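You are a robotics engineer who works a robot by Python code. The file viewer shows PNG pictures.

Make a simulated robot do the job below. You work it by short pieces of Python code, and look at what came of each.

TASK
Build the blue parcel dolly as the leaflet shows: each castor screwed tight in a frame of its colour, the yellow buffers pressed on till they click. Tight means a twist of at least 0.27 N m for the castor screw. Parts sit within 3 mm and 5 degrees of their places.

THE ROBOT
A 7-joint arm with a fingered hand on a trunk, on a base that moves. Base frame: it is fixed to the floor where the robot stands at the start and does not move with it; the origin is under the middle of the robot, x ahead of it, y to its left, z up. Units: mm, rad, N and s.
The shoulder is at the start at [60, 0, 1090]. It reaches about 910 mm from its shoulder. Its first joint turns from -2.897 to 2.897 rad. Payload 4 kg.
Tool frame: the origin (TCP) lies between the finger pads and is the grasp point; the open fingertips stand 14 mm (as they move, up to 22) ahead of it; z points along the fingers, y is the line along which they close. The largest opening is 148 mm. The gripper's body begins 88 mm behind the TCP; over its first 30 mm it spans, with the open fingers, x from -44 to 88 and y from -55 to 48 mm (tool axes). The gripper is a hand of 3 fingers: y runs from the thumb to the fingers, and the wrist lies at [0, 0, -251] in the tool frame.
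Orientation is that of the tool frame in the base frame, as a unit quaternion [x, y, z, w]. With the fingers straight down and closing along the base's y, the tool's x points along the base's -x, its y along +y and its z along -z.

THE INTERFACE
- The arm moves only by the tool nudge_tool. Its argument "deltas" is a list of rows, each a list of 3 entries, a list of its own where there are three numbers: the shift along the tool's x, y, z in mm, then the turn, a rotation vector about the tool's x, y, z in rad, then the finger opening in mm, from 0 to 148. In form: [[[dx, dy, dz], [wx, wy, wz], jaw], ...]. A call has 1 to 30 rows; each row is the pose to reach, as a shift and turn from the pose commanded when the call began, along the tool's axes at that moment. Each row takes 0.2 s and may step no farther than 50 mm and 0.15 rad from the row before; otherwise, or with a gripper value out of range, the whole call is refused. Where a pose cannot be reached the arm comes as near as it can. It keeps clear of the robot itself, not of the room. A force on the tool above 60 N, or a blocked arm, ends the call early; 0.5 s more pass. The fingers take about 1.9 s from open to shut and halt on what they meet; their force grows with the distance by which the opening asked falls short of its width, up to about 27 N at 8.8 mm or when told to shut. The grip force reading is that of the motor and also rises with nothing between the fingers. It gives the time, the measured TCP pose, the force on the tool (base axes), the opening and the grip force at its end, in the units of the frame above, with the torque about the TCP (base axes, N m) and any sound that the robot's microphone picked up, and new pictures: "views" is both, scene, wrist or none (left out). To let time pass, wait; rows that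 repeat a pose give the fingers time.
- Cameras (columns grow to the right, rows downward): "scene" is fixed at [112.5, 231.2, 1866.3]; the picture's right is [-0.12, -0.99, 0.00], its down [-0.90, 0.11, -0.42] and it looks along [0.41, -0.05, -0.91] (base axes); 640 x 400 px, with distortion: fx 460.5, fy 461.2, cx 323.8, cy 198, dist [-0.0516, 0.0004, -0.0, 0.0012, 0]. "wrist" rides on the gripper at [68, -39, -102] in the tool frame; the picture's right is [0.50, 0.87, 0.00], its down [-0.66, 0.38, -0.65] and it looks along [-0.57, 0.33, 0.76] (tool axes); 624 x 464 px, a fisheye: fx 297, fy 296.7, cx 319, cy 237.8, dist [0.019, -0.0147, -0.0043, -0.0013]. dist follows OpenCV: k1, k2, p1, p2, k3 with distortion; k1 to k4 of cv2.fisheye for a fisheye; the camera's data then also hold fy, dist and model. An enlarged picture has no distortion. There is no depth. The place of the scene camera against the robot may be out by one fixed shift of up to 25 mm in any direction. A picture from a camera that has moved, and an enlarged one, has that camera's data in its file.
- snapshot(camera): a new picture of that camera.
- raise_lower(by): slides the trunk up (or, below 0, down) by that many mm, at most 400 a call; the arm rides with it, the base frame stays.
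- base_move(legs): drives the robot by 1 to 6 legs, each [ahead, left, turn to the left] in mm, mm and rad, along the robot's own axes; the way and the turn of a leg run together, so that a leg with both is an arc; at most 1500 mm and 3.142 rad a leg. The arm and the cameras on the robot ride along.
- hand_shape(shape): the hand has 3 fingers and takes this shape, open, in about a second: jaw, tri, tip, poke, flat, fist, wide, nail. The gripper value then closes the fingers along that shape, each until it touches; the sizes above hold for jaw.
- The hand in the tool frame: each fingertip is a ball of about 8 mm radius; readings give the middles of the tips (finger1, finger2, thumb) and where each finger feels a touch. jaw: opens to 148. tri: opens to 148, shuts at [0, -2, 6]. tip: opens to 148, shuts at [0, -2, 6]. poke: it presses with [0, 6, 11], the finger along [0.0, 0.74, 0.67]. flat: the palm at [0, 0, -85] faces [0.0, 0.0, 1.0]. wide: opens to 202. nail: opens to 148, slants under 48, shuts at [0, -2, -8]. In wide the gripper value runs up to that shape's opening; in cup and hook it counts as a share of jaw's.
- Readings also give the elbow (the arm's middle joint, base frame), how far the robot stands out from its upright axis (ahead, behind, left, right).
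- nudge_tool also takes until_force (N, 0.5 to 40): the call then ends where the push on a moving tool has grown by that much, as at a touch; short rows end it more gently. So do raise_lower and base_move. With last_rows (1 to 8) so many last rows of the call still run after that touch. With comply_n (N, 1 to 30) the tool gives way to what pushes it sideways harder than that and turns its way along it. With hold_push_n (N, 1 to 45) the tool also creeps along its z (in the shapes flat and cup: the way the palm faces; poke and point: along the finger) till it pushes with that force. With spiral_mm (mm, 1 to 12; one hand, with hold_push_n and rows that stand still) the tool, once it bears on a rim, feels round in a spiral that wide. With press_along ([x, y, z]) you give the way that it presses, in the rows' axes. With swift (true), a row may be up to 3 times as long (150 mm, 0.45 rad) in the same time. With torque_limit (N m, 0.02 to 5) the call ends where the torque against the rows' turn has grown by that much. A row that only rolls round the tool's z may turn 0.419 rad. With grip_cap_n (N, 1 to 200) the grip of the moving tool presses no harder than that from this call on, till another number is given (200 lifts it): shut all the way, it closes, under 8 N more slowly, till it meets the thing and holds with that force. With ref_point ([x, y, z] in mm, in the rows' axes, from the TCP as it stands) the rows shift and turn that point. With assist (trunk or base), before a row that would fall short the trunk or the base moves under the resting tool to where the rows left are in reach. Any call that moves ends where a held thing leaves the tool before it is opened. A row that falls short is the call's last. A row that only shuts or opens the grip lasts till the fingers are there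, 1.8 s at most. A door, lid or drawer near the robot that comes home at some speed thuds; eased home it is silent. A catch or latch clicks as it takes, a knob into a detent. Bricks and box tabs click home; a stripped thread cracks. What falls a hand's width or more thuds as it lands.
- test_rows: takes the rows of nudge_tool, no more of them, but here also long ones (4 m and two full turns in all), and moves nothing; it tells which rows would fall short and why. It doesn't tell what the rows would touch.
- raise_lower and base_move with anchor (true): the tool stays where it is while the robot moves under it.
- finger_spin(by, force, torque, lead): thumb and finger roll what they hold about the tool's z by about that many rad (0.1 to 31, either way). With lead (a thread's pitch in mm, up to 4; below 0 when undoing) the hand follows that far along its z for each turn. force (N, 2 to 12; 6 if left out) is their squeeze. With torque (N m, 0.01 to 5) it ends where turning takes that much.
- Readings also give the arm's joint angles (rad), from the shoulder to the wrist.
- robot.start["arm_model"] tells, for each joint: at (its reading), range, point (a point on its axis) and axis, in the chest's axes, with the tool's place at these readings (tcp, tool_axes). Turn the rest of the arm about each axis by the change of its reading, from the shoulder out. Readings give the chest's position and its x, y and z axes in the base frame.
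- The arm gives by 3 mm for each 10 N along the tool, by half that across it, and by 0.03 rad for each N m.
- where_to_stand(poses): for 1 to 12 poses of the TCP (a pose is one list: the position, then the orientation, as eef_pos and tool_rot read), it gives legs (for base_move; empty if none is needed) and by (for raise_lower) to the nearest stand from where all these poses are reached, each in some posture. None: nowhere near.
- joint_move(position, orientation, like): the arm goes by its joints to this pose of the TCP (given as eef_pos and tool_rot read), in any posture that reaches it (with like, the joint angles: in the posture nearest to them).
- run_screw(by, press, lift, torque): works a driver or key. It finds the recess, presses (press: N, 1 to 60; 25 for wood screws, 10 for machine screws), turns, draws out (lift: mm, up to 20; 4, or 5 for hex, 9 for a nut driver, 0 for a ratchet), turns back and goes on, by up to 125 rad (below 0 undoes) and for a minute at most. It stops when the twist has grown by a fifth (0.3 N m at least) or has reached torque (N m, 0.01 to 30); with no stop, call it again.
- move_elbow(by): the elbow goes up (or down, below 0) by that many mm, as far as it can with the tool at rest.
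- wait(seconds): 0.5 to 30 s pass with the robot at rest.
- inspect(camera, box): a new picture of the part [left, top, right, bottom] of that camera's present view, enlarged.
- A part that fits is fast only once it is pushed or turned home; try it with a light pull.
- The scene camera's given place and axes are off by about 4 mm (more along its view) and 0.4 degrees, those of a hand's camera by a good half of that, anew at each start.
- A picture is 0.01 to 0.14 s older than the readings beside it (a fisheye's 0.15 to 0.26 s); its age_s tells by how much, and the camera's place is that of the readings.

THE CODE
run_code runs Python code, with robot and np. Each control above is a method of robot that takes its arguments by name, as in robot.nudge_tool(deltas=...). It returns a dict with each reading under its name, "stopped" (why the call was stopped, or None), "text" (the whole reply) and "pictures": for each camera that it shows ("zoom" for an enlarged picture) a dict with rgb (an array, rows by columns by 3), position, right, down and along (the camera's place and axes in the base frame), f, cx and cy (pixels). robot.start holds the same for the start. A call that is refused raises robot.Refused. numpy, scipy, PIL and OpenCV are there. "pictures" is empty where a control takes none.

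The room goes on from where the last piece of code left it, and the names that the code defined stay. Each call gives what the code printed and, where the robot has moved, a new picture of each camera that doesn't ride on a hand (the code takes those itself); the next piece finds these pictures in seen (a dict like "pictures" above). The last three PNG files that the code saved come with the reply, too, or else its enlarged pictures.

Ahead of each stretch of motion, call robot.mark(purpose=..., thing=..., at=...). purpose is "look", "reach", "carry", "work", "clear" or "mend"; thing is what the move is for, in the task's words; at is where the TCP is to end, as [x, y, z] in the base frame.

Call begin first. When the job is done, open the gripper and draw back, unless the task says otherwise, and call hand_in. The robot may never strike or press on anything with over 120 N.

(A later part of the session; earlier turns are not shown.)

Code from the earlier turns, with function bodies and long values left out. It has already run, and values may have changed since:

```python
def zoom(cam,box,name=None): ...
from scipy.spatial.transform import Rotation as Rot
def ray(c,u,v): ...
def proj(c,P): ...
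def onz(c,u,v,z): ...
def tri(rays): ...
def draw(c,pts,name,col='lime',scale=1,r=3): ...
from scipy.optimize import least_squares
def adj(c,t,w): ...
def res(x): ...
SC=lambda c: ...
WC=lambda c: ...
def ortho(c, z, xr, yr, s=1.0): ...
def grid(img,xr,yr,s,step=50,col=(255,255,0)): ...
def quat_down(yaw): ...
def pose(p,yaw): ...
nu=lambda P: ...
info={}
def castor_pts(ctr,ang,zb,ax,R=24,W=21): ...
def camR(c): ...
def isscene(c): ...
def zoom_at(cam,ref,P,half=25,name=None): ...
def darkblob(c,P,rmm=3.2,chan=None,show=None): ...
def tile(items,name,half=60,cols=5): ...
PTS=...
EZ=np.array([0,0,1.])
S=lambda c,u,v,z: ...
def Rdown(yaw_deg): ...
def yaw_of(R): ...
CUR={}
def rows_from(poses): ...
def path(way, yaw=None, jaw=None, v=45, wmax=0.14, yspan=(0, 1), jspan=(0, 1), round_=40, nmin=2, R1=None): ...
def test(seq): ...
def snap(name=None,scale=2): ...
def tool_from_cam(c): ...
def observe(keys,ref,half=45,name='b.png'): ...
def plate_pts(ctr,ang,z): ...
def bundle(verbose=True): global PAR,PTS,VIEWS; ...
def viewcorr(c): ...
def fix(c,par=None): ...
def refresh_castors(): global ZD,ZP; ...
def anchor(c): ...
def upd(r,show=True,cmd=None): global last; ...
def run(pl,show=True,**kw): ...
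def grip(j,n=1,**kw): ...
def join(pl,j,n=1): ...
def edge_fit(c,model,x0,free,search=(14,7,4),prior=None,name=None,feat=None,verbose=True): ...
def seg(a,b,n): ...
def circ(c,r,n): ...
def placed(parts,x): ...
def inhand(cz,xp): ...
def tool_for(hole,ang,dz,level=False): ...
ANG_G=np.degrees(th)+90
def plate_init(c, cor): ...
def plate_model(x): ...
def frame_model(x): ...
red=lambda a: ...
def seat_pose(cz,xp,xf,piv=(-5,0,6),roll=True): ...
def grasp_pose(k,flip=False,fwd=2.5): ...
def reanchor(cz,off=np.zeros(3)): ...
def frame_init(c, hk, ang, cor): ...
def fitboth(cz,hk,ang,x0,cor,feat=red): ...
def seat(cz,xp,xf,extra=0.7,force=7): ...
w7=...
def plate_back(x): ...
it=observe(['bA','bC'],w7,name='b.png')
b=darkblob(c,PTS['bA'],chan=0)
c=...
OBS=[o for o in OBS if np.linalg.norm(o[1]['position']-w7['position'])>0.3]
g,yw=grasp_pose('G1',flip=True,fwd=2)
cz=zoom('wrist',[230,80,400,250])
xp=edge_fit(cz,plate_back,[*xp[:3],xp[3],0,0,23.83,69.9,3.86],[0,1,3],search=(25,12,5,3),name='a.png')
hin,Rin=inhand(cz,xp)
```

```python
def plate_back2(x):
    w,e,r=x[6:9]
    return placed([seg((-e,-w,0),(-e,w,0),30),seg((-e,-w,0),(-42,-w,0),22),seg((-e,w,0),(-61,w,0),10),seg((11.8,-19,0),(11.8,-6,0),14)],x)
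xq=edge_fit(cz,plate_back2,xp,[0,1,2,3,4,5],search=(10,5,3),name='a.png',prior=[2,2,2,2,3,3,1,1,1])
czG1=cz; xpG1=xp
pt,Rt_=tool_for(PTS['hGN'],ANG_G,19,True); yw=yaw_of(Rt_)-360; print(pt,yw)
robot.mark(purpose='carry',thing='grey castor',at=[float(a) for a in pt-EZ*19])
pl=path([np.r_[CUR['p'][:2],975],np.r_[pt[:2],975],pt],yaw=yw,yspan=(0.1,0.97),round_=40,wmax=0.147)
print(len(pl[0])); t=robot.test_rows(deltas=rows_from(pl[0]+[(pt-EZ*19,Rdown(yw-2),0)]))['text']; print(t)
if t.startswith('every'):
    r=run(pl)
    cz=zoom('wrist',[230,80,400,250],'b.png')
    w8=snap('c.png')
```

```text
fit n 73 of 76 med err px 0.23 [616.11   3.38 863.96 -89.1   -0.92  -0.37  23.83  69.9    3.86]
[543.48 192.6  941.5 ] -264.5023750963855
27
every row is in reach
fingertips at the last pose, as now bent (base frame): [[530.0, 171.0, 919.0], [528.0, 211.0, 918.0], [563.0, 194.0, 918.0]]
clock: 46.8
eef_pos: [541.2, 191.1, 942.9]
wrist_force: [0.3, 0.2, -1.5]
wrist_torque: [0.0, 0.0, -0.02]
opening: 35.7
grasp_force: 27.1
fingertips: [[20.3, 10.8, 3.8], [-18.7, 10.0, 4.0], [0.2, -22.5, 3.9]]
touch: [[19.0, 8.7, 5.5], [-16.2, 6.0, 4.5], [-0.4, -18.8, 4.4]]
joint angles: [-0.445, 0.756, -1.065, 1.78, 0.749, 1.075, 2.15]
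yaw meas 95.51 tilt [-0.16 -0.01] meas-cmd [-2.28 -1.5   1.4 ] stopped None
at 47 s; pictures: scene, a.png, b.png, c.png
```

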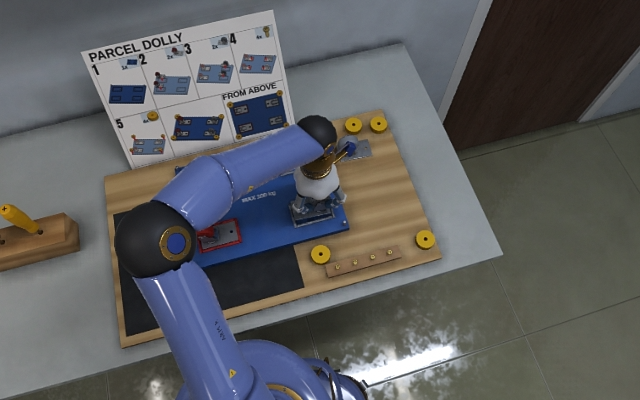

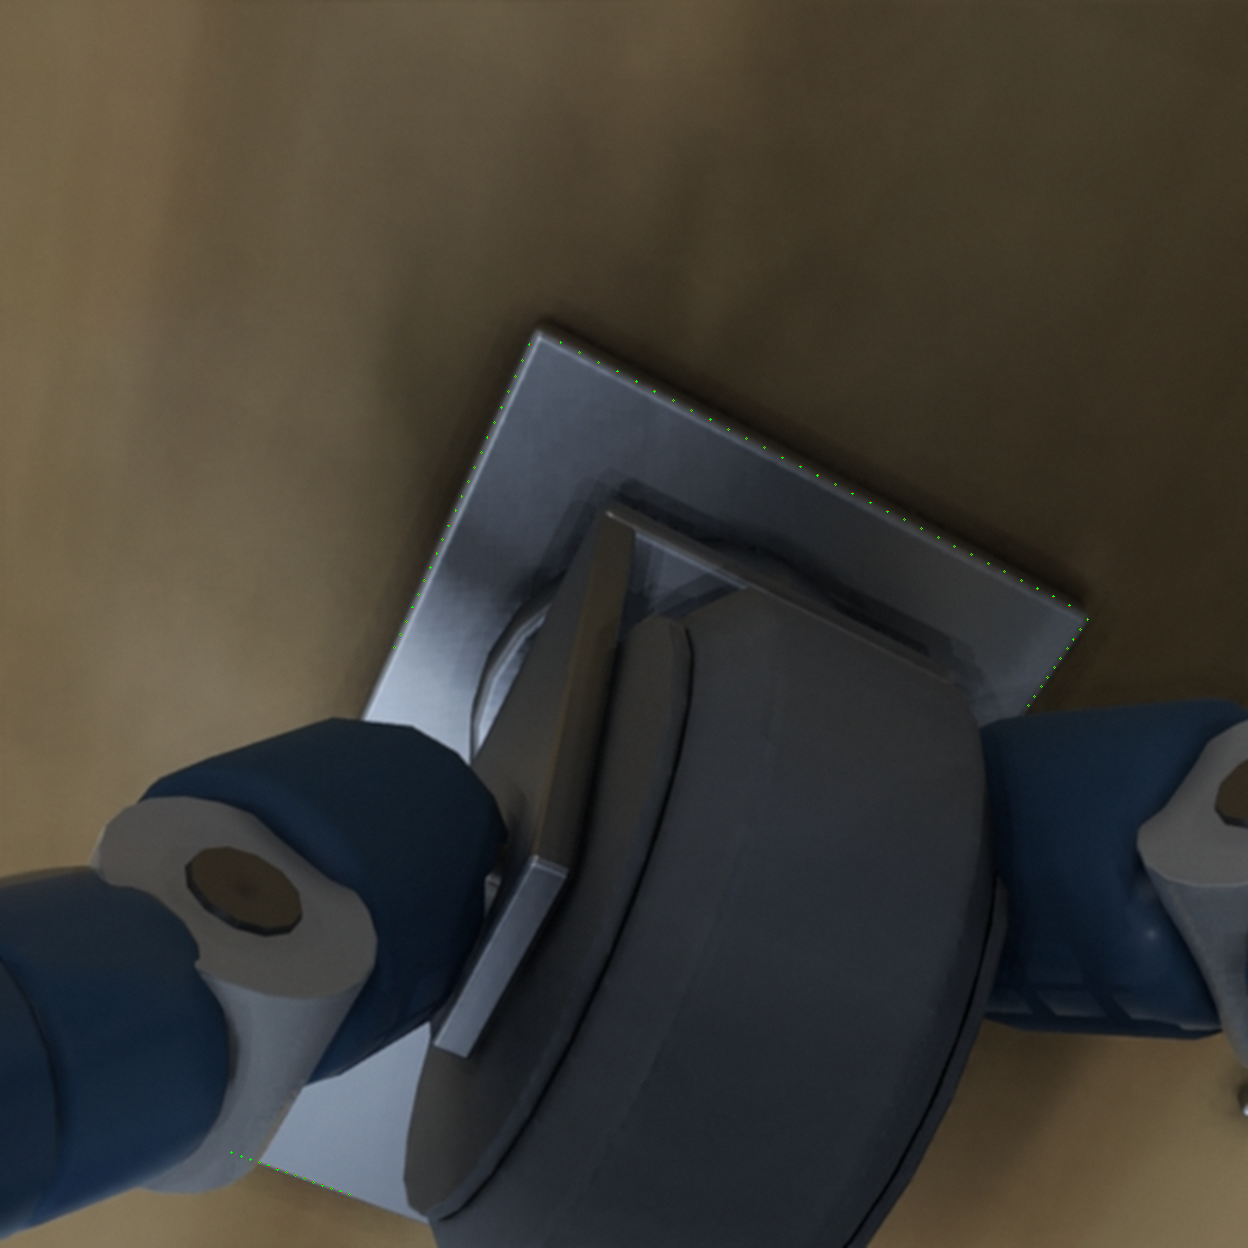

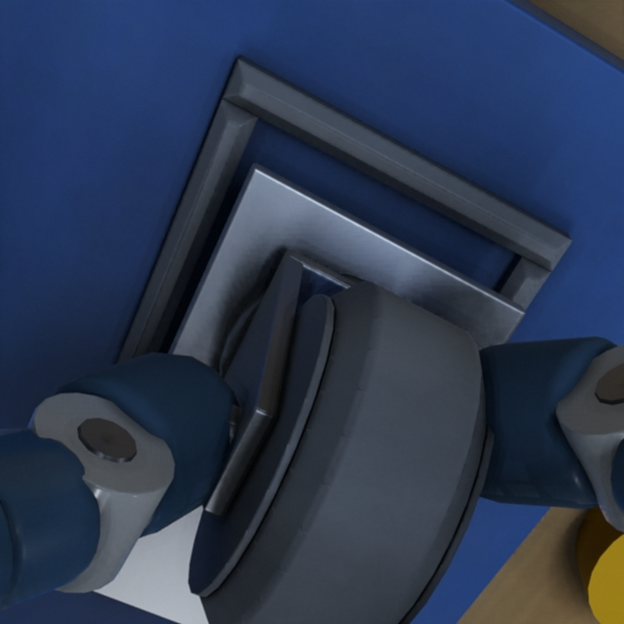

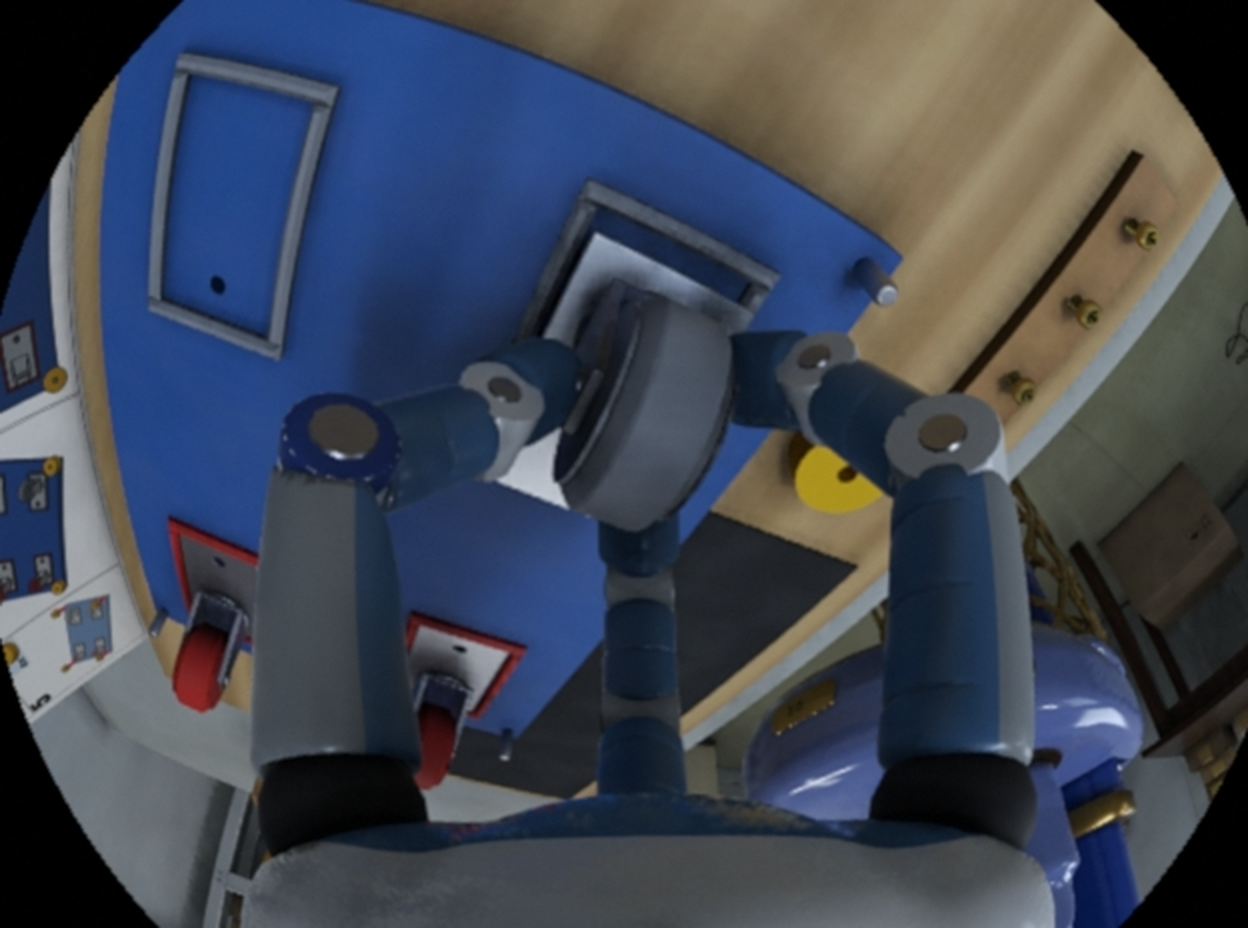

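```python
def frame_back(x):
    w,e,z=x[6:9]
    return placed([seg((-e,-w,z),(-e,w,z),30),seg((-e,-w,z),(-30,-w,z),28),seg((-e,w,z),(-66,w,z),10)],x)
def plate_back2(x):
    w,e,r=x[6:9]
    return placed([seg((-e,-w,0),(-e,w,0),30),seg((-e,-w,0),(-40,-w,0),22),seg((-e,w,0),(-61,w,0),10),seg((11.8,-14,0),(11.8,2,0),14)],x)
blue=lambda a: 400*(a[...,2]+5)/(a.sum(2)+15)
cz=zoom('wrist',[230,80,410,270])
p,R=tool_from_cam(cz)
x0=np.r_[p+R.apply(hin),(R*Rin).as_euler('ZYX',degrees=True),23.83,69.9,3.86]
xp=edge_fit(cz,plate_back2,x0,[0,1,2,3,4,5],search=(18,10,5,3),name='a.png',prior=[2,2,2,2,3,3,1,1,1])
xf=edge_fit(cz,frame_back,[*PTS['hGN'],ANG_G,0,0,30.7,76.6,2.5],[0,1,2,3],search=(14,8,5,3),name='b.png',feat=blue,prior=[1,1,.5,.3,1,1,.3,1,1])
Rf=Rot.from_euler('z',xf[3],degrees=True)
print('frame vs map',xf[:3]-PTS['hGN'])
print('plate hole rel frame hole',Rf.inv().apply(xp[:3]-xf[:3])-[0,0,3],'yaw',round(xp[3]-xf[3],2),'pitch,roll',xp[4:6])
it8=observe(['hGF'],w8,name='c.png')
for k,c,u,v in it8: print(k,S(c,u,v,PTS[k][2])-PTS[k])
```

```text
fit n 64 of 76 med err px 0.09 [538.45 237.07 895.97  98.44   0.48   1.83  23.83  69.9    3.86]
fit n 68 of 68 med err px 0.01 [539.17 234.12 879.66  99.     0.     0.    30.7   76.6    2.5 ]
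frame vs map [ 0.64  0.06 -0.19]
plate hole rel frame hole [ 3.03  0.25 13.31] yaw -0.56 pitch,roll [0.48 1.83]
hGF [ 0.08 -0.29  0.  ]
at 47 s; pictures: a.png, b.png, c.png
```

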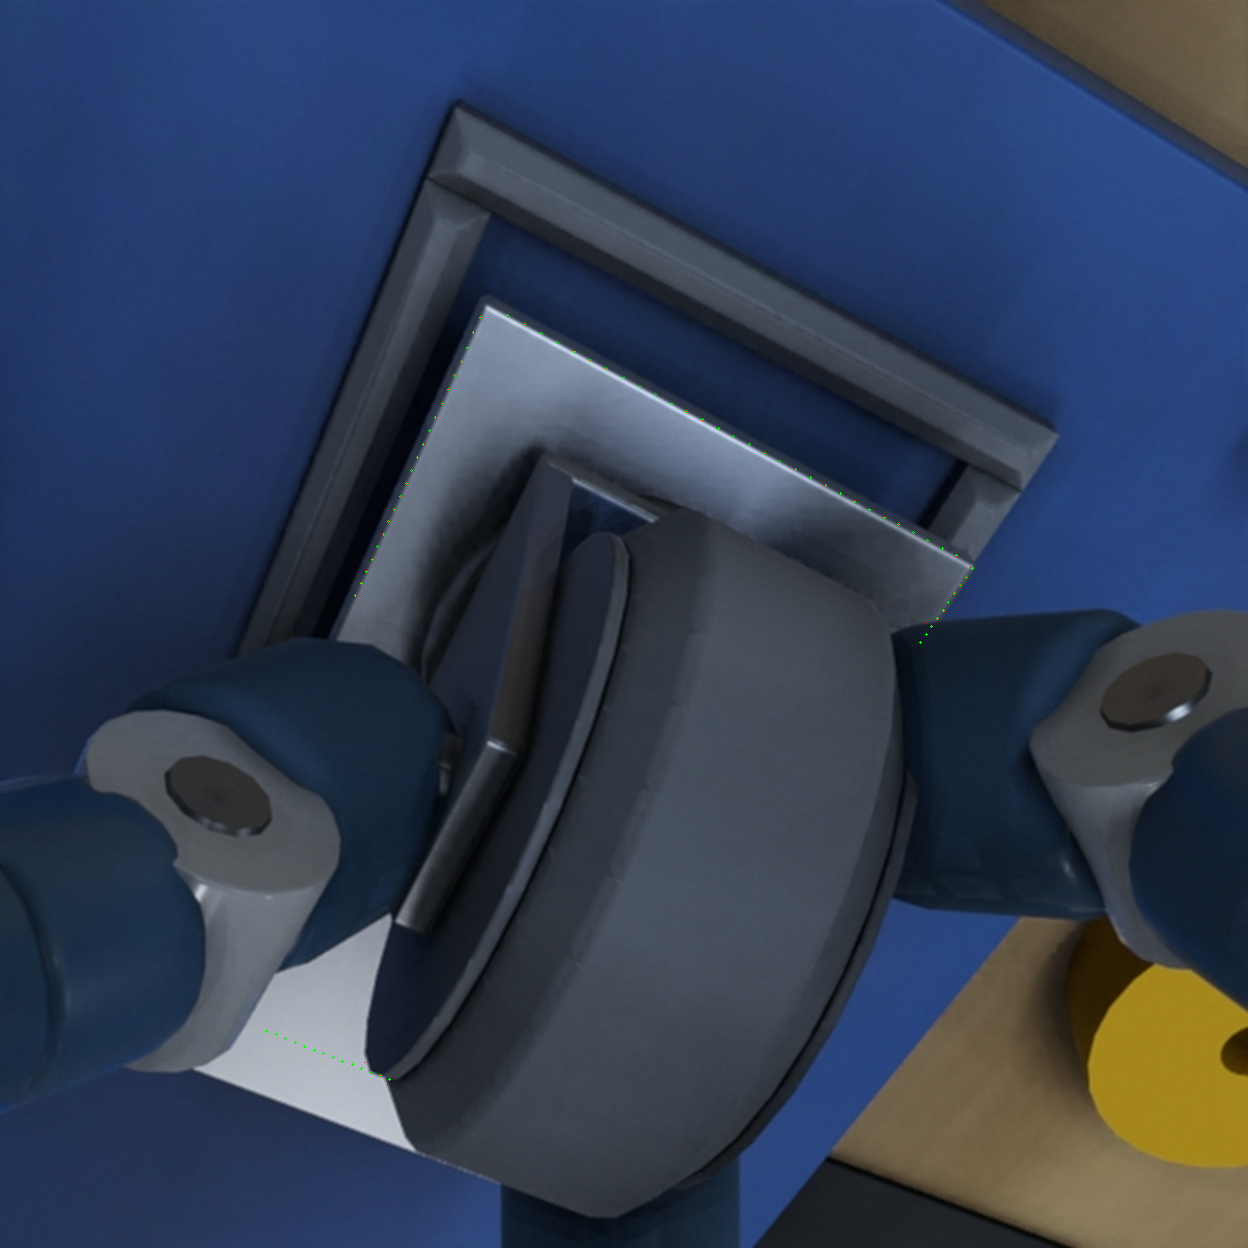

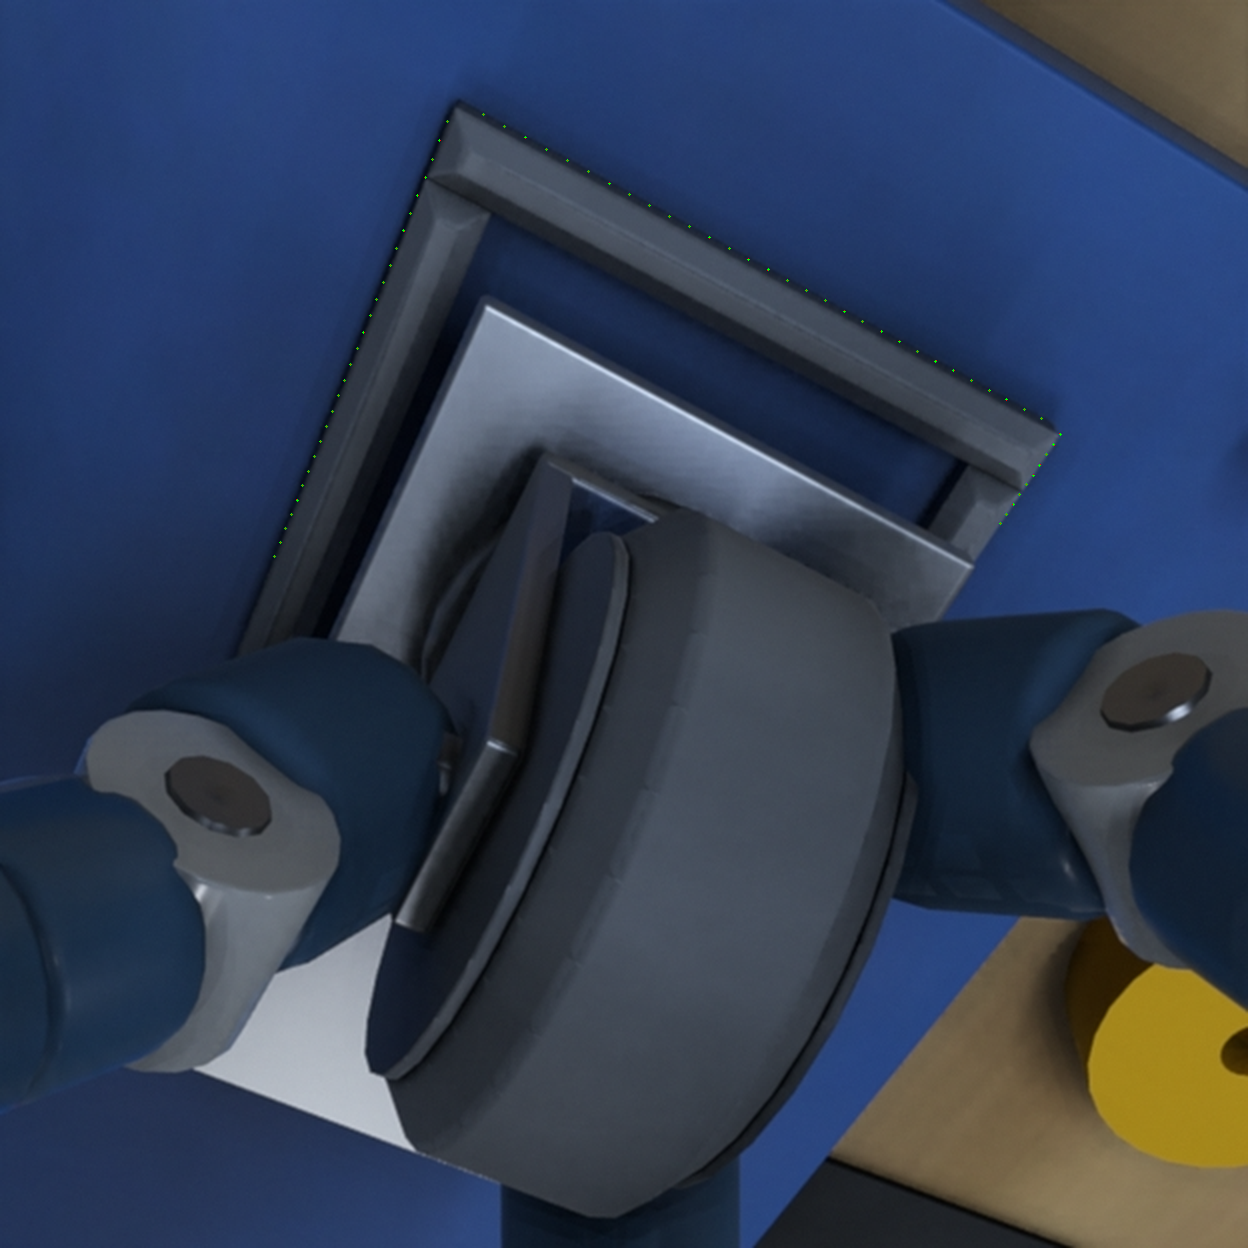

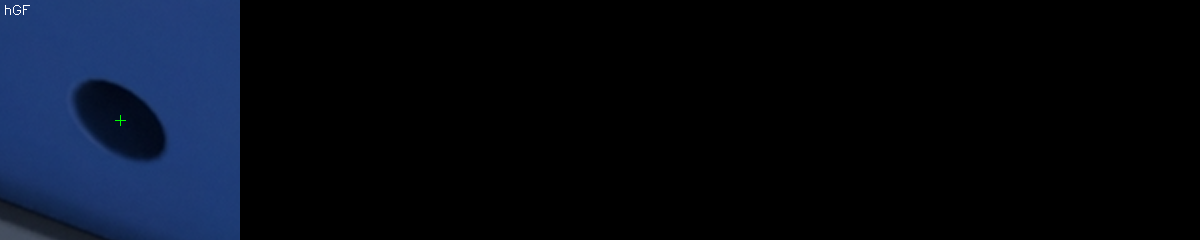

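```python
def init_back(c,x0,c1,c2,plong,pend):
    cc=fix(c)
    def f(x):
        Rm=Rot.from_euler('ZYX',x[3:6],degrees=True)
        P=Rm.apply([[-69.9,-23.83,0],[-69.9,23.83,0],[x[6],-23.83,0],[11.8,x[7],0],[11.8,x[8],0]])+x[:3]
        return np.r_[(proj(cc,P)-np.array([c1,c2,plong,*pend])).ravel(),(x[3:6]-x0[3:6])/10]
    return least_squares(f,np.r_[x0[:6],-35,-15,5]).x[:6]
x1=init_back(cz,xp,(242.5,151),(486.5,283),(168,318),[(100,535),(205,575)]); print(x1)
xp=edge_fit(cz,plate_back2,[*x1,23.83,69.9,3.86],[0,1,2,3,4,5],search=(6,4,3),name='a.png',prior=[2,2,2,2,3,3,1,1,1])
print('plate hole rel frame hole',Rf.inv().apply(xp[:3]-xf[:3])-[0,0,3],'yaw',round(xp[3]-xf[3],2),'pitch,roll',xp[4:6])
h2,R2=inhand(cz,xp); print(hin,h2,(R2*Rin.inv()).as_rotvec(degrees=True))
ax0=hin+Rin.apply([-45.7,0,35]); ax1=h2+R2.apply([-45.7,0,35]); print('axle in tool',ax0,ax1)
```

```text
[539.3  236.61 904.97  97.94  -6.54   1.6 ]
fit n 74 of 76 med err px 0.02 [539.2  236.63 904.9   97.95  -6.62   0.69  23.83  69.9    3.86]
plate hole rel frame hole [ 2.47 -0.42 22.24] yaw -1.05 pitch,roll [-6.62  0.69]
[-41.74   0.96  39.63] [-44.25  -1.14  35.73] [-0.72 -6.33  0.99]
axle in tool [ 4.01 -1.84  4.81] [ 5.11 -3.52  6.2 ]
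at 47 s; pictures: a.png
```

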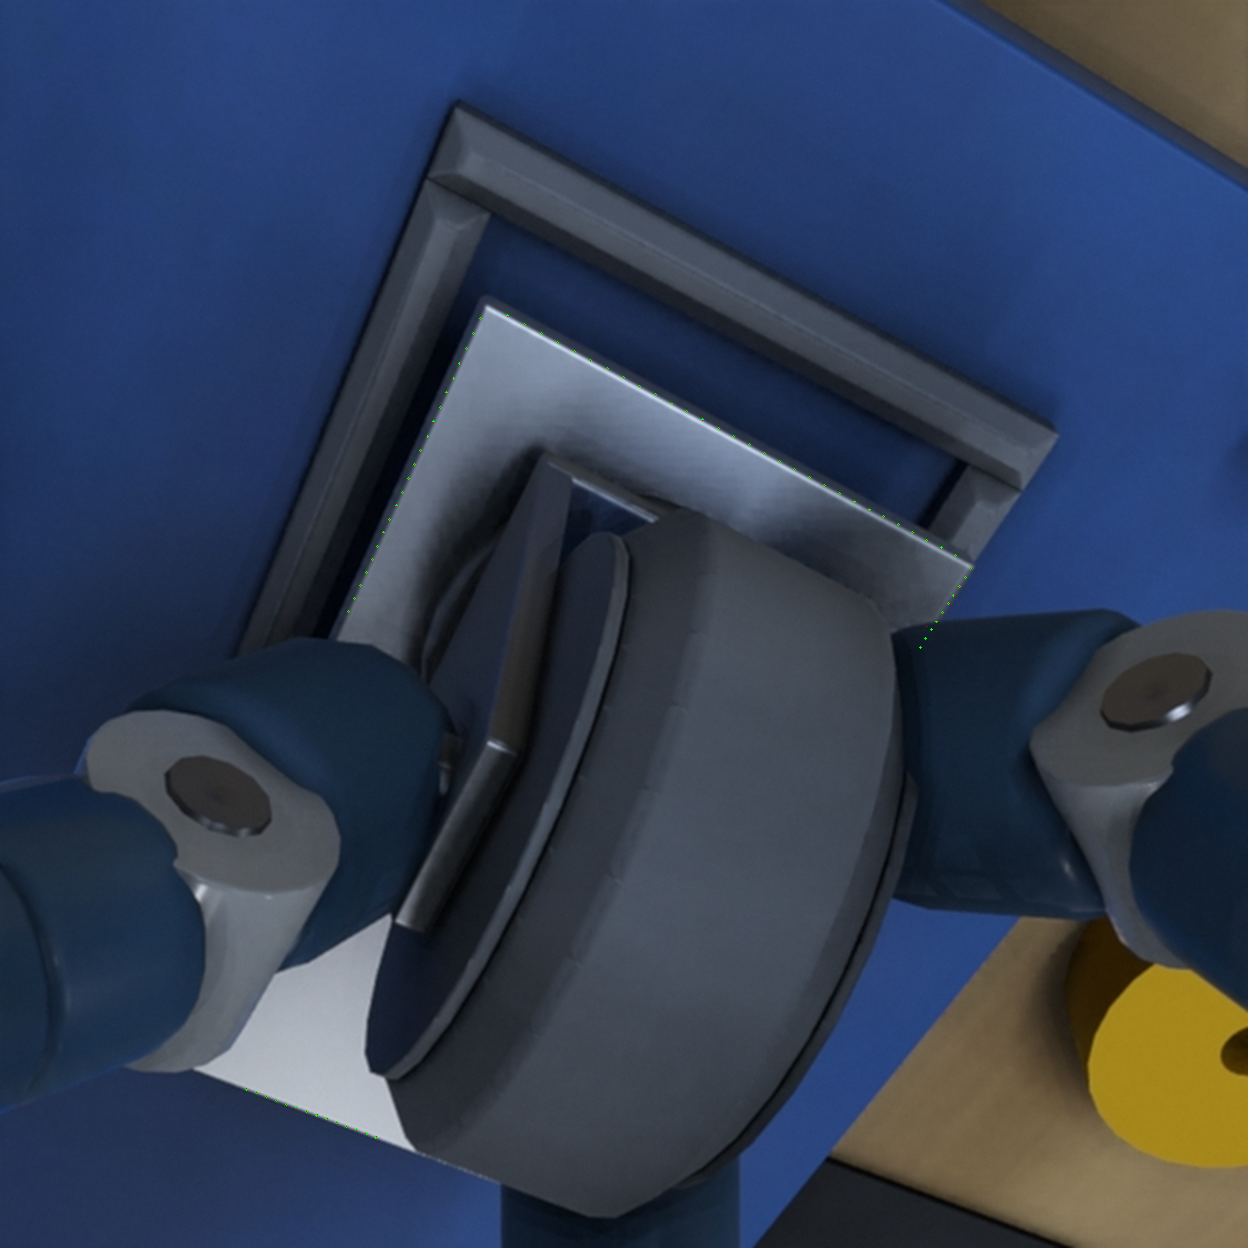

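```python
def seat_level(cz,xp,xf,force=7,off=(0,0)):
    p,R=tool_from_cam(cz)
    Rp=Rot.from_euler('ZYX',xp[3:6],degrees=True); Rf=Rot.from_euler('z',xf[3],degrees=True); D=Rf*Rp.inv()
    c0=xp[:3]+Rp.apply([-29,0,0]); c1=xf[:3]+EZ*3+Rf.apply([-29+off[0],off[1],0]); H=c0[2]-c1[2]
    p0=CUR['p'].copy(); R0=CUR['R']; poses=[]
    for s,q in [(0.2,H-(H-9)*0.15),(0.5,H-(H-9)*0.4),(0.8,H-(H-9)*0.7),(1,9),(1,7),(1,5),(1,3),(1,1),(1,-1),(1,-3),(1,-5)]:
        Ds=Rot.from_rotvec(D.as_rotvec()*s); c=np.r_[(c0+(c1-c0)*s)[:2],c1[2]+q]
        poses.append((p0+(c+Ds.apply(p-c0)-p),Ds*R0,0))
    print('shift',poses[8][0]-p0,'turn',D.as_rotvec(degrees=True))
    t=robot.test_rows(deltas=rows_from(poses))['text']
    if not t.startswith('every'): print(t); return
    r=run((poses,CUR['yaw']+D.as_rotvec(degrees=True)[2],0),until_force=force)
    CUR['R']=poses[-1][1]
    return r
FOBS=[('hGN',cz,*proj(fix(cz),xf[:3])[0])]+it8
hin,Rin=h2,R2
r=seat_level(cz,xp,xf)
cz=zoom('wrist',[230,80,410,270],'c.png')
p,R=tool_from_cam(cz)
x0=np.r_[p+R.apply(hin),(R*Rin).as_euler('ZYX',degrees=True),23.83,69.9,3.86]
xp=edge_fit(cz,plate_back2,x0,[0,1,2,3,4,5],search=(8,5,3),name='a.png',prior=[2,2,2,2,3,3,1,1,1])
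```

```text
shift [ -0.39   1.84 -18.42] turn [-6.45 -1.66  1.01]
clock: 49.8
eef_pos: [540.9, 193.7, 921.6]
wrist_force: [-0.2, 0.7, 2.0]
wrist_torque: [-0.06, 0.01, -0.07]
opening: 36.4
grasp_force: 27.4
fingertips: [[21.9, 11.4, 4.3], [-18.7, 10.0, 4.0], [0.2, -22.5, 3.9]]
touch: [[19.9, 7.3, 5.6], [-15.9, 5.8, 4.4], [-0.3, -19.3, 4.5]]
joint angles: [-0.543, 0.782, -1.093, 1.869, 0.766, 0.922, 2.15]
stopped in row 11: the force on the tool changed by as much as was asked; the commanded pose now lies on the row's line, as far along as the tool got
yaw meas 96.56 tilt [ 1.82 -6.38] meas-cmd [-2.19 -0.74  2.52] stopped stopped in row 11: the force on the tool changed by as much as was asked; the commanded pose now lies on the row's line, as far along as the tool got
fit n 73 of 76 med err px 0.03 [537.83 235.   883.15  99.85  -0.86  -0.08  23.83  69.9    3.86]
at 50 s; pictures: scene, c.png, a.png
```

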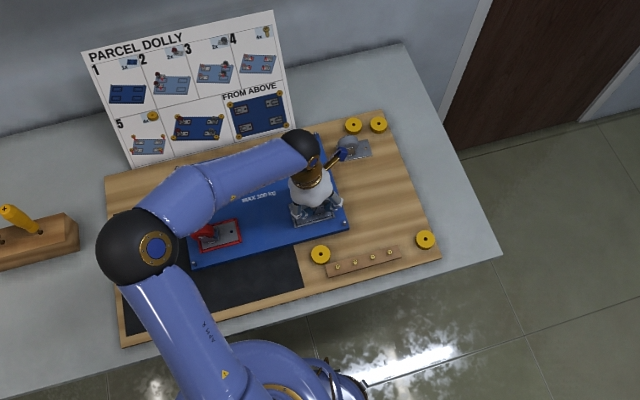

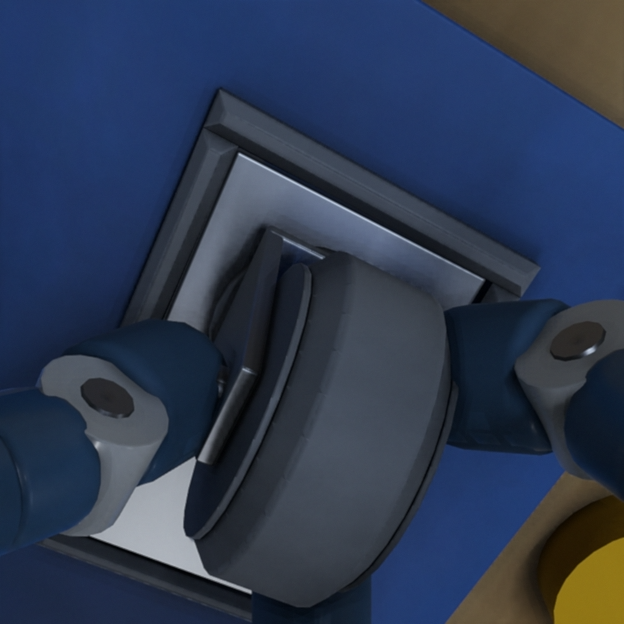

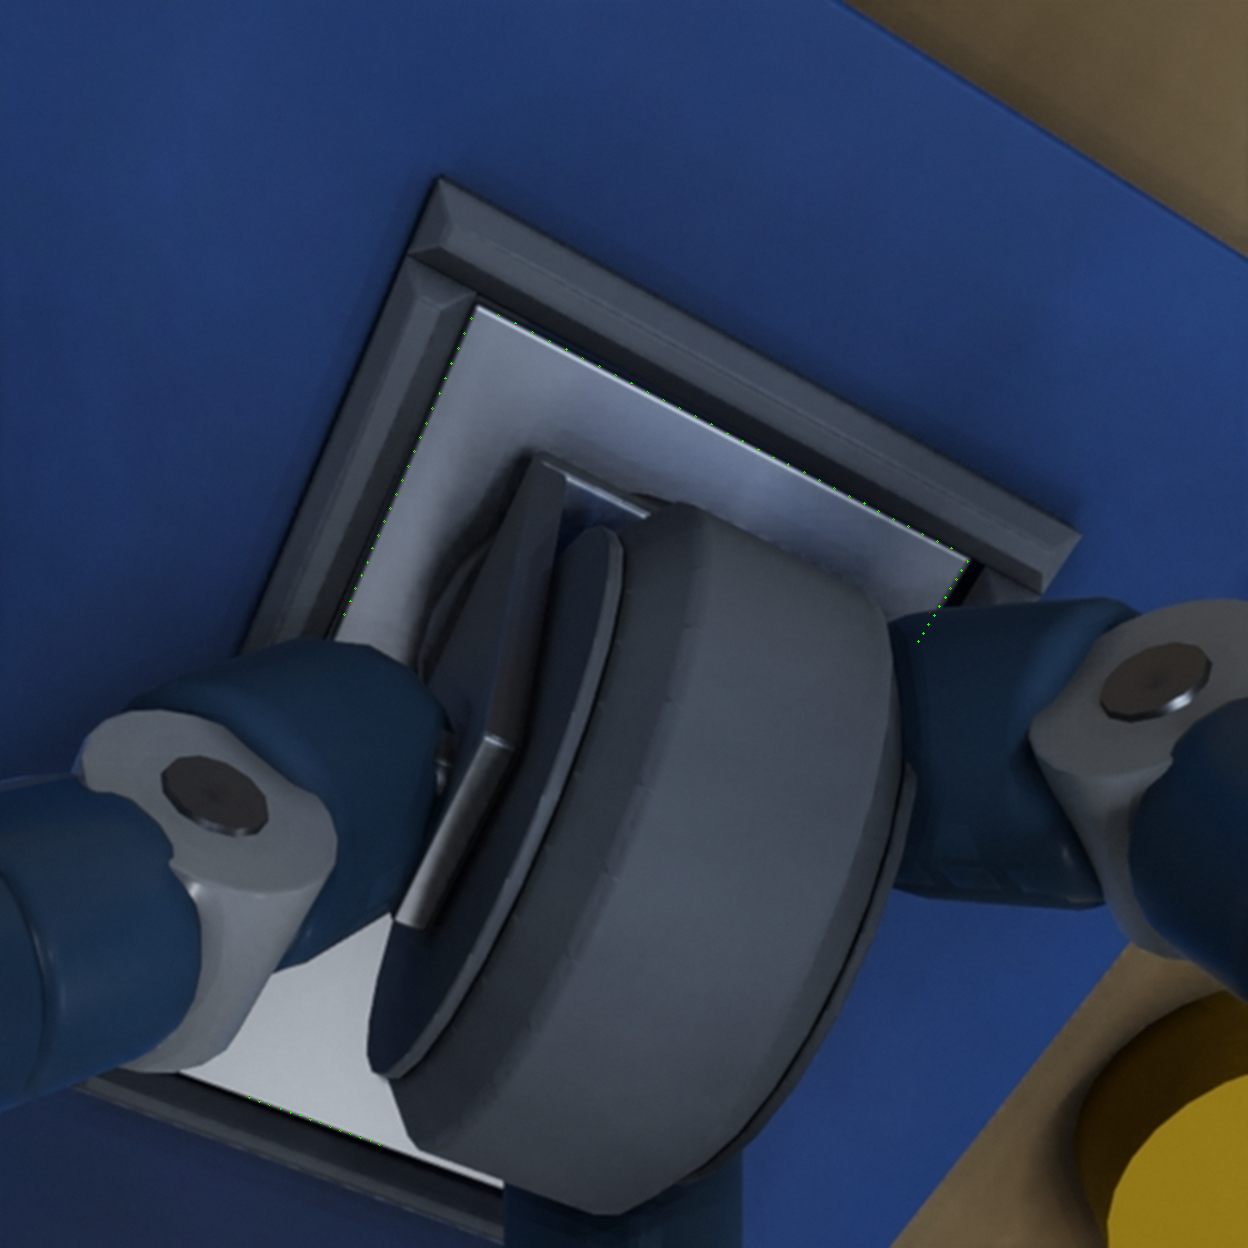

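```python
OBS+=FOBS; bundle(False); refresh_castors()
robot.mark(purpose='clear',thing='grey castor',at=[float(a) for a in CUR['p']+EZ*45])
r=grip(54,show=False); print(r['opening'],r['wrist_force'])
g,yw=grasp_pose('G2',fwd=1.5); yw-=360; print(g,yw,CUR['yaw'])
robot.mark(purpose='reach',thing='second grey castor',at=[float(a) for a in g])
pl=path([np.r_[CUR['p'][:2],980],np.r_[g[:2],975],g+EZ*48],yaw=yw,jaw=56,yspan=(0.1,1),round_=30,v=35)
t=robot.test_rows(deltas=rows_from(pl[0]+[(g,Rdown(yw),56)]))['text']; print(len(pl[0]),t)
if t.startswith('every'):
    r=run(pl)
    w9=snap('c.png')
    cz=zoom('wrist',[250,10,450,210])
    xp=edge_fit(cz,plate_model,[*PTS['pG2'],info['G2']['ang'],0,0,23.83,11.8,3.86],[0,1,3],search=(20,10,5,3),name='a.png')
    print(xp[:3]-PTS['pG2'])
```

```text
scene [ 13.7   -2.51 -17.46] [-0.04 -0.33 -0.38] wrist [-1.36 -1.29 -1.32] [ 0.03  0.06 -0.11] cost 15.9
54.1 [0.0, 0.4, -0.3]
[695.9   96.84 903.47] -265.06789005061614 -263.43517069724624
9 every row is in reach
fingertips at the last pose, as now bent (base frame): [[681.0, 64.0, 897.0], [677.0, 126.0, 897.0], [731.0, 101.0, 897.0]]
clock: 53.3
eef_pos: [697.3, 98.4, 951.4]
wrist_force: [0.1, -0.3, -0.4]
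wrist_torque: [0.01, 0.01, -0.02]
opening: 55.0
grasp_force: 0.1
fingertips: [[30.3, 17.6, 5.3], [-31.1, 17.5, 6.4], [0.4, -35.4, 6.3]]
joint angles: [0.115, 1.187, -0.911, 0.667, 0.822, 1.515, 2.426]
yaw meas 95.11 tilt [-0.08  0.08] meas-cmd [ 1.4   1.56 -0.07] stopped None
fit n 102 of 102 med err px 0.28 [703.55  53.08 862.97 -84.53   0.     0.    23.83  11.8    3.86]
[ 0.46 -0.01  0.  ]
at 53 s; pictures: scene, c.png, a.png
```

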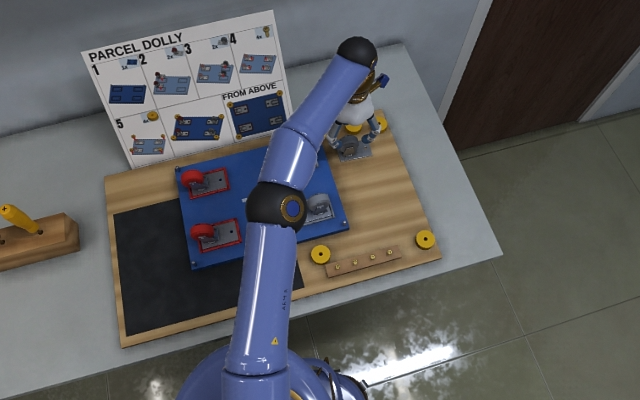

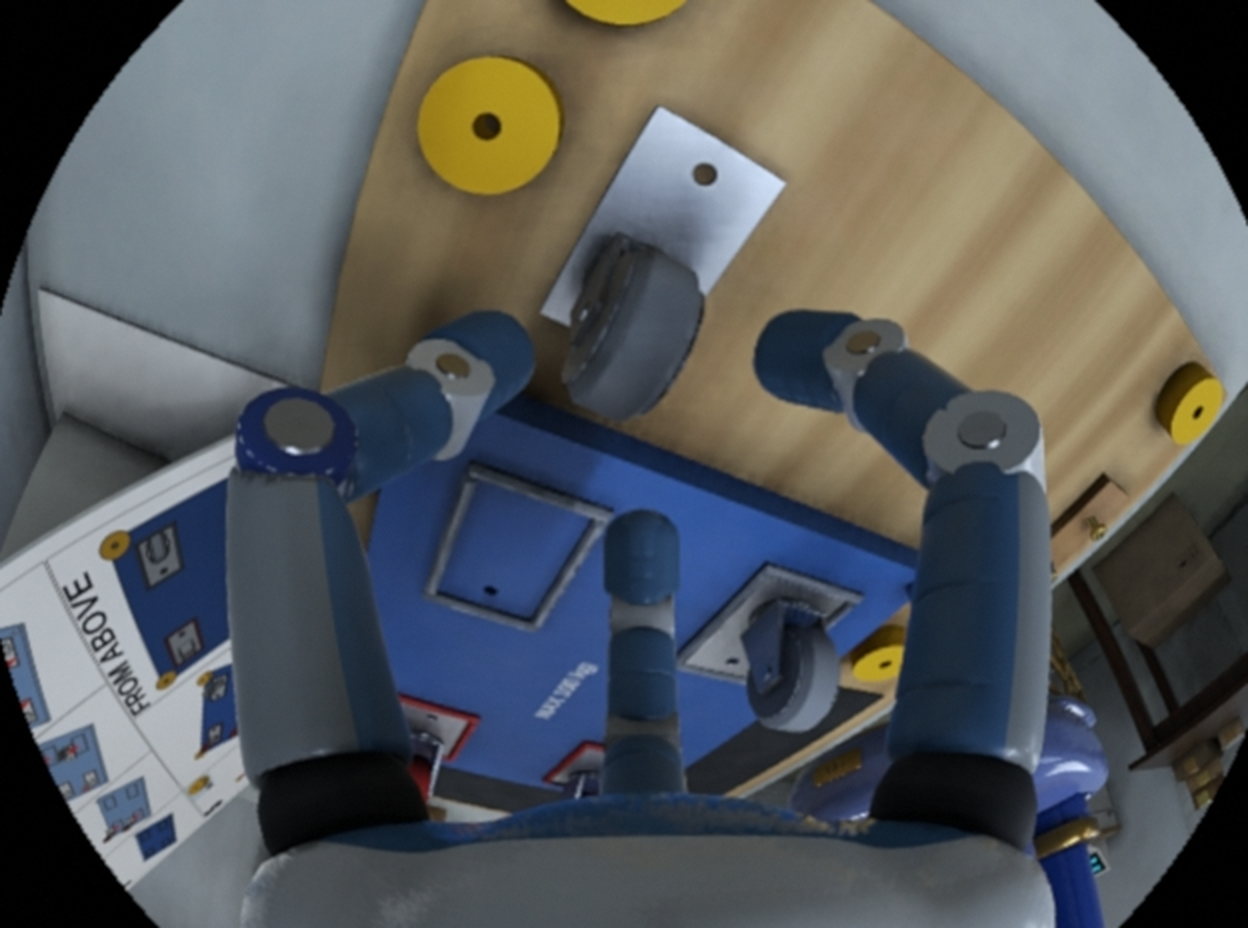

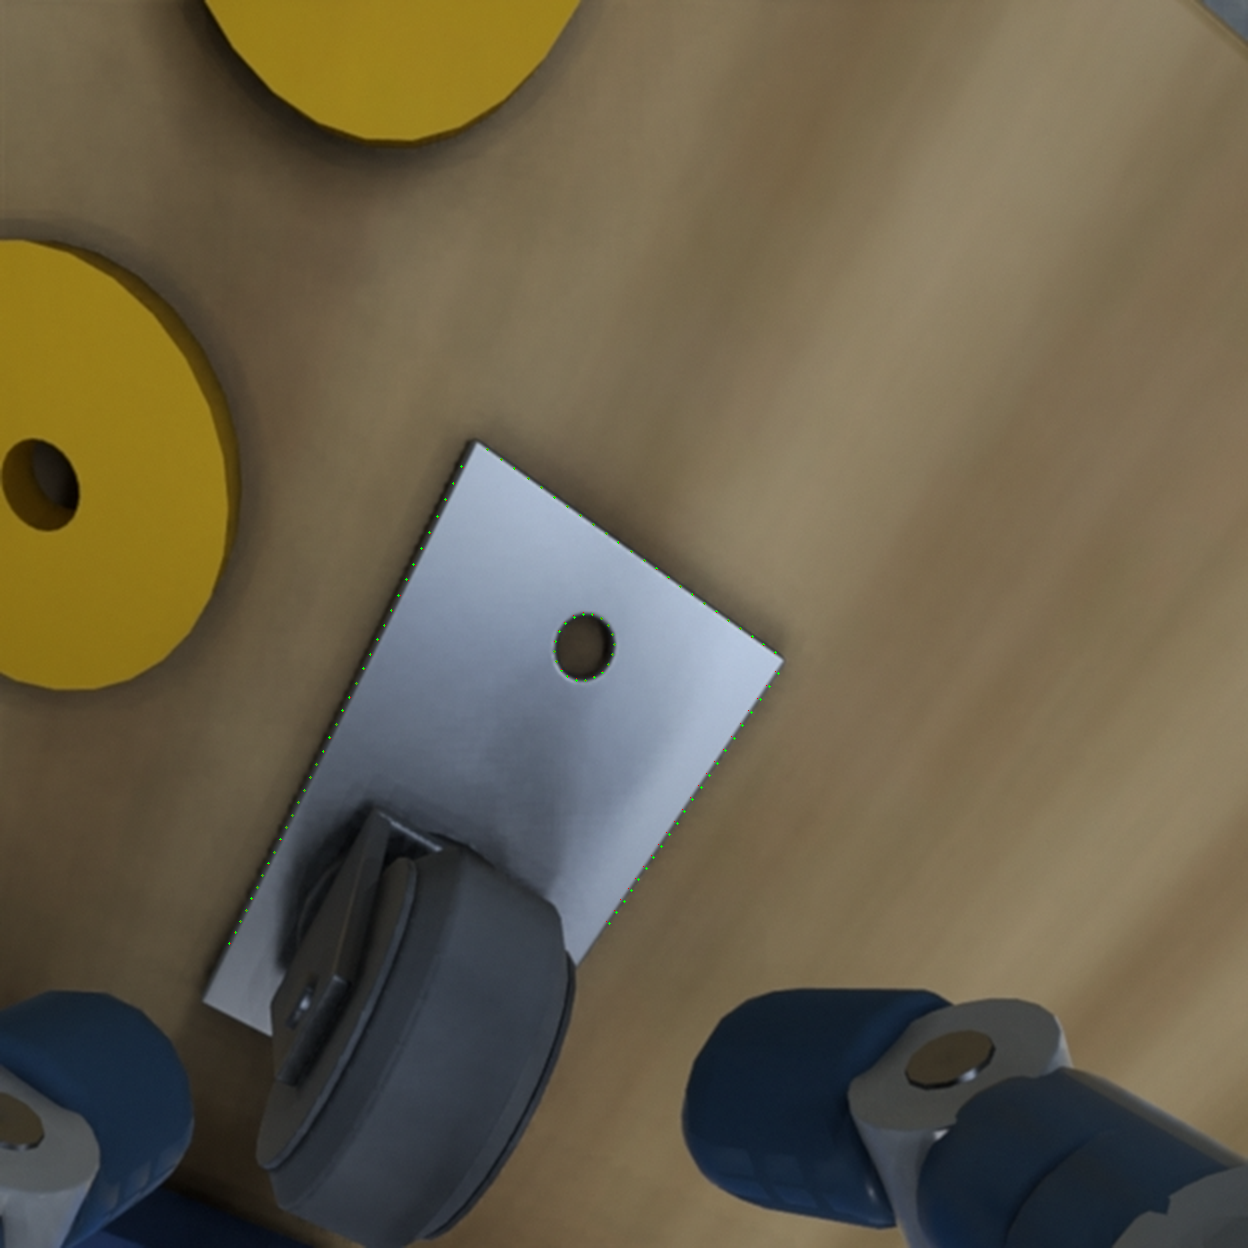

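```python
it9=observe(['bD','hGF','pG2'],w9,name='c.png')
for k,c,u,v in it9: print(k,S(c,u,v,PTS[k][2])-PTS[k])
reanchor(cz,xp[:3]-PTS['pG2'])
r=run(join(path([np.r_[g[:2],930],g],yaw=yw+0.4,v=22),0),grip_cap_n=27)
cz=zoom('wrist',[250,30,450,230])
xp=edge_fit(cz,plate_model,xp,[0,1,3],search=(30,15,6,3),name='a.png')
hin,Rin=inhand(cz,xp); print(hin,(Rin*Rot.from_euler('x',180,degrees=True)).as_rotvec(degrees=True))
if len([t for t in r['touch'] if t])==3 and 28<r['opening']<40 and abs(hin[0]-44)<4:
    pt,Rt_=tool_for(PTS['hGF'],ANG_G,22,True); yw=yaw_of(Rt_); print(pt,yw)
    robot.mark(purpose='carry',thing='second grey castor',at=[float(a) for a in pt-EZ*22])
    pl=path([np.r_[CUR['p'][:2],980],np.r_[pt[:2],980],pt],yaw=yw,yspan=(0.12,0.95),round_=35,wmax=0.148)
    print(len(pl[0])); t=robot.test_rows(deltas=rows_from(pl[0][:30]))['text']; print(t)
    if t.startswith('every'):
        r=run(pl)
        cz=zoom('wrist',[250,30,450,230],'b.png')
```

```text
bD [ 0.19 -0.27  0.  ]
hGF [ 0.17 -0.43  0.  ]
pG2 [ 0.49 -0.12  0.  ]
clock: 56.0
eef_pos: [697.7, 97.0, 904.7]
wrist_force: [-1.1, 0.0, 0.2]
wrist_torque: [0.02, -0.01, 0.04]
opening: 33.3
grasp_force: 19.2
fingertips: [[18.7, 13.6, 5.8], [-19.6, 12.8, 3.6], [0.2, -22.2, 4.7]]
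touch: [[17.4, 9.2, 5.4], [-15.9, 9.2, 4.1], [-0.2, -17.3, 5.3]]
joint angles: [0.103, 1.234, -0.883, 0.728, 0.831, 1.419, 2.395]
yaw meas 95.51 tilt [-0.01  0.16] meas-cmd [1.8  0.16 1.23] stopped None
fit n 95 of 102 med err px 0.26 [701.71  54.96 862.97 -87.06   0.     0.    23.83  11.8    3.86]
[43.52  0.66 39.92] [0.1  0.28 2.47]
[680.92 212.77 944.57] -78.66891246261002
30
every row is in reach
fingertips at the last pose, as now bent (base frame): [[691.0, 234.0, 940.0], [698.0, 196.0, 941.0], [660.0, 208.0, 940.0]]
clock: 62.1
eef_pos: [682.6, 212.2, 945.7]
wrist_force: [1.3, -0.1, -1.5]
wrist_torque: [0.0, -0.01, 0.0]
opening: 33.4
grasp_force: 26.4
fingertips: [[18.9, 11.1, 4.3], [-20.1, 11.3, 5.3], [-0.4, -23.3, 4.6]]
touch: [[16.4, 7.3, 3.2], [-17.9, 7.9, 5.1], [0.2, -19.4, 4.2]]
joint angles: [-0.033, 0.899, -0.464, 1.103, 0.382, 1.22, -0.606]
yaw meas -78.64 tilt [ 0.02 -0.16] meas-cmd [ 1.68 -0.57  1.13] stopped None
at 62 s; pictures: scene, c.png, a.png, b.png
```

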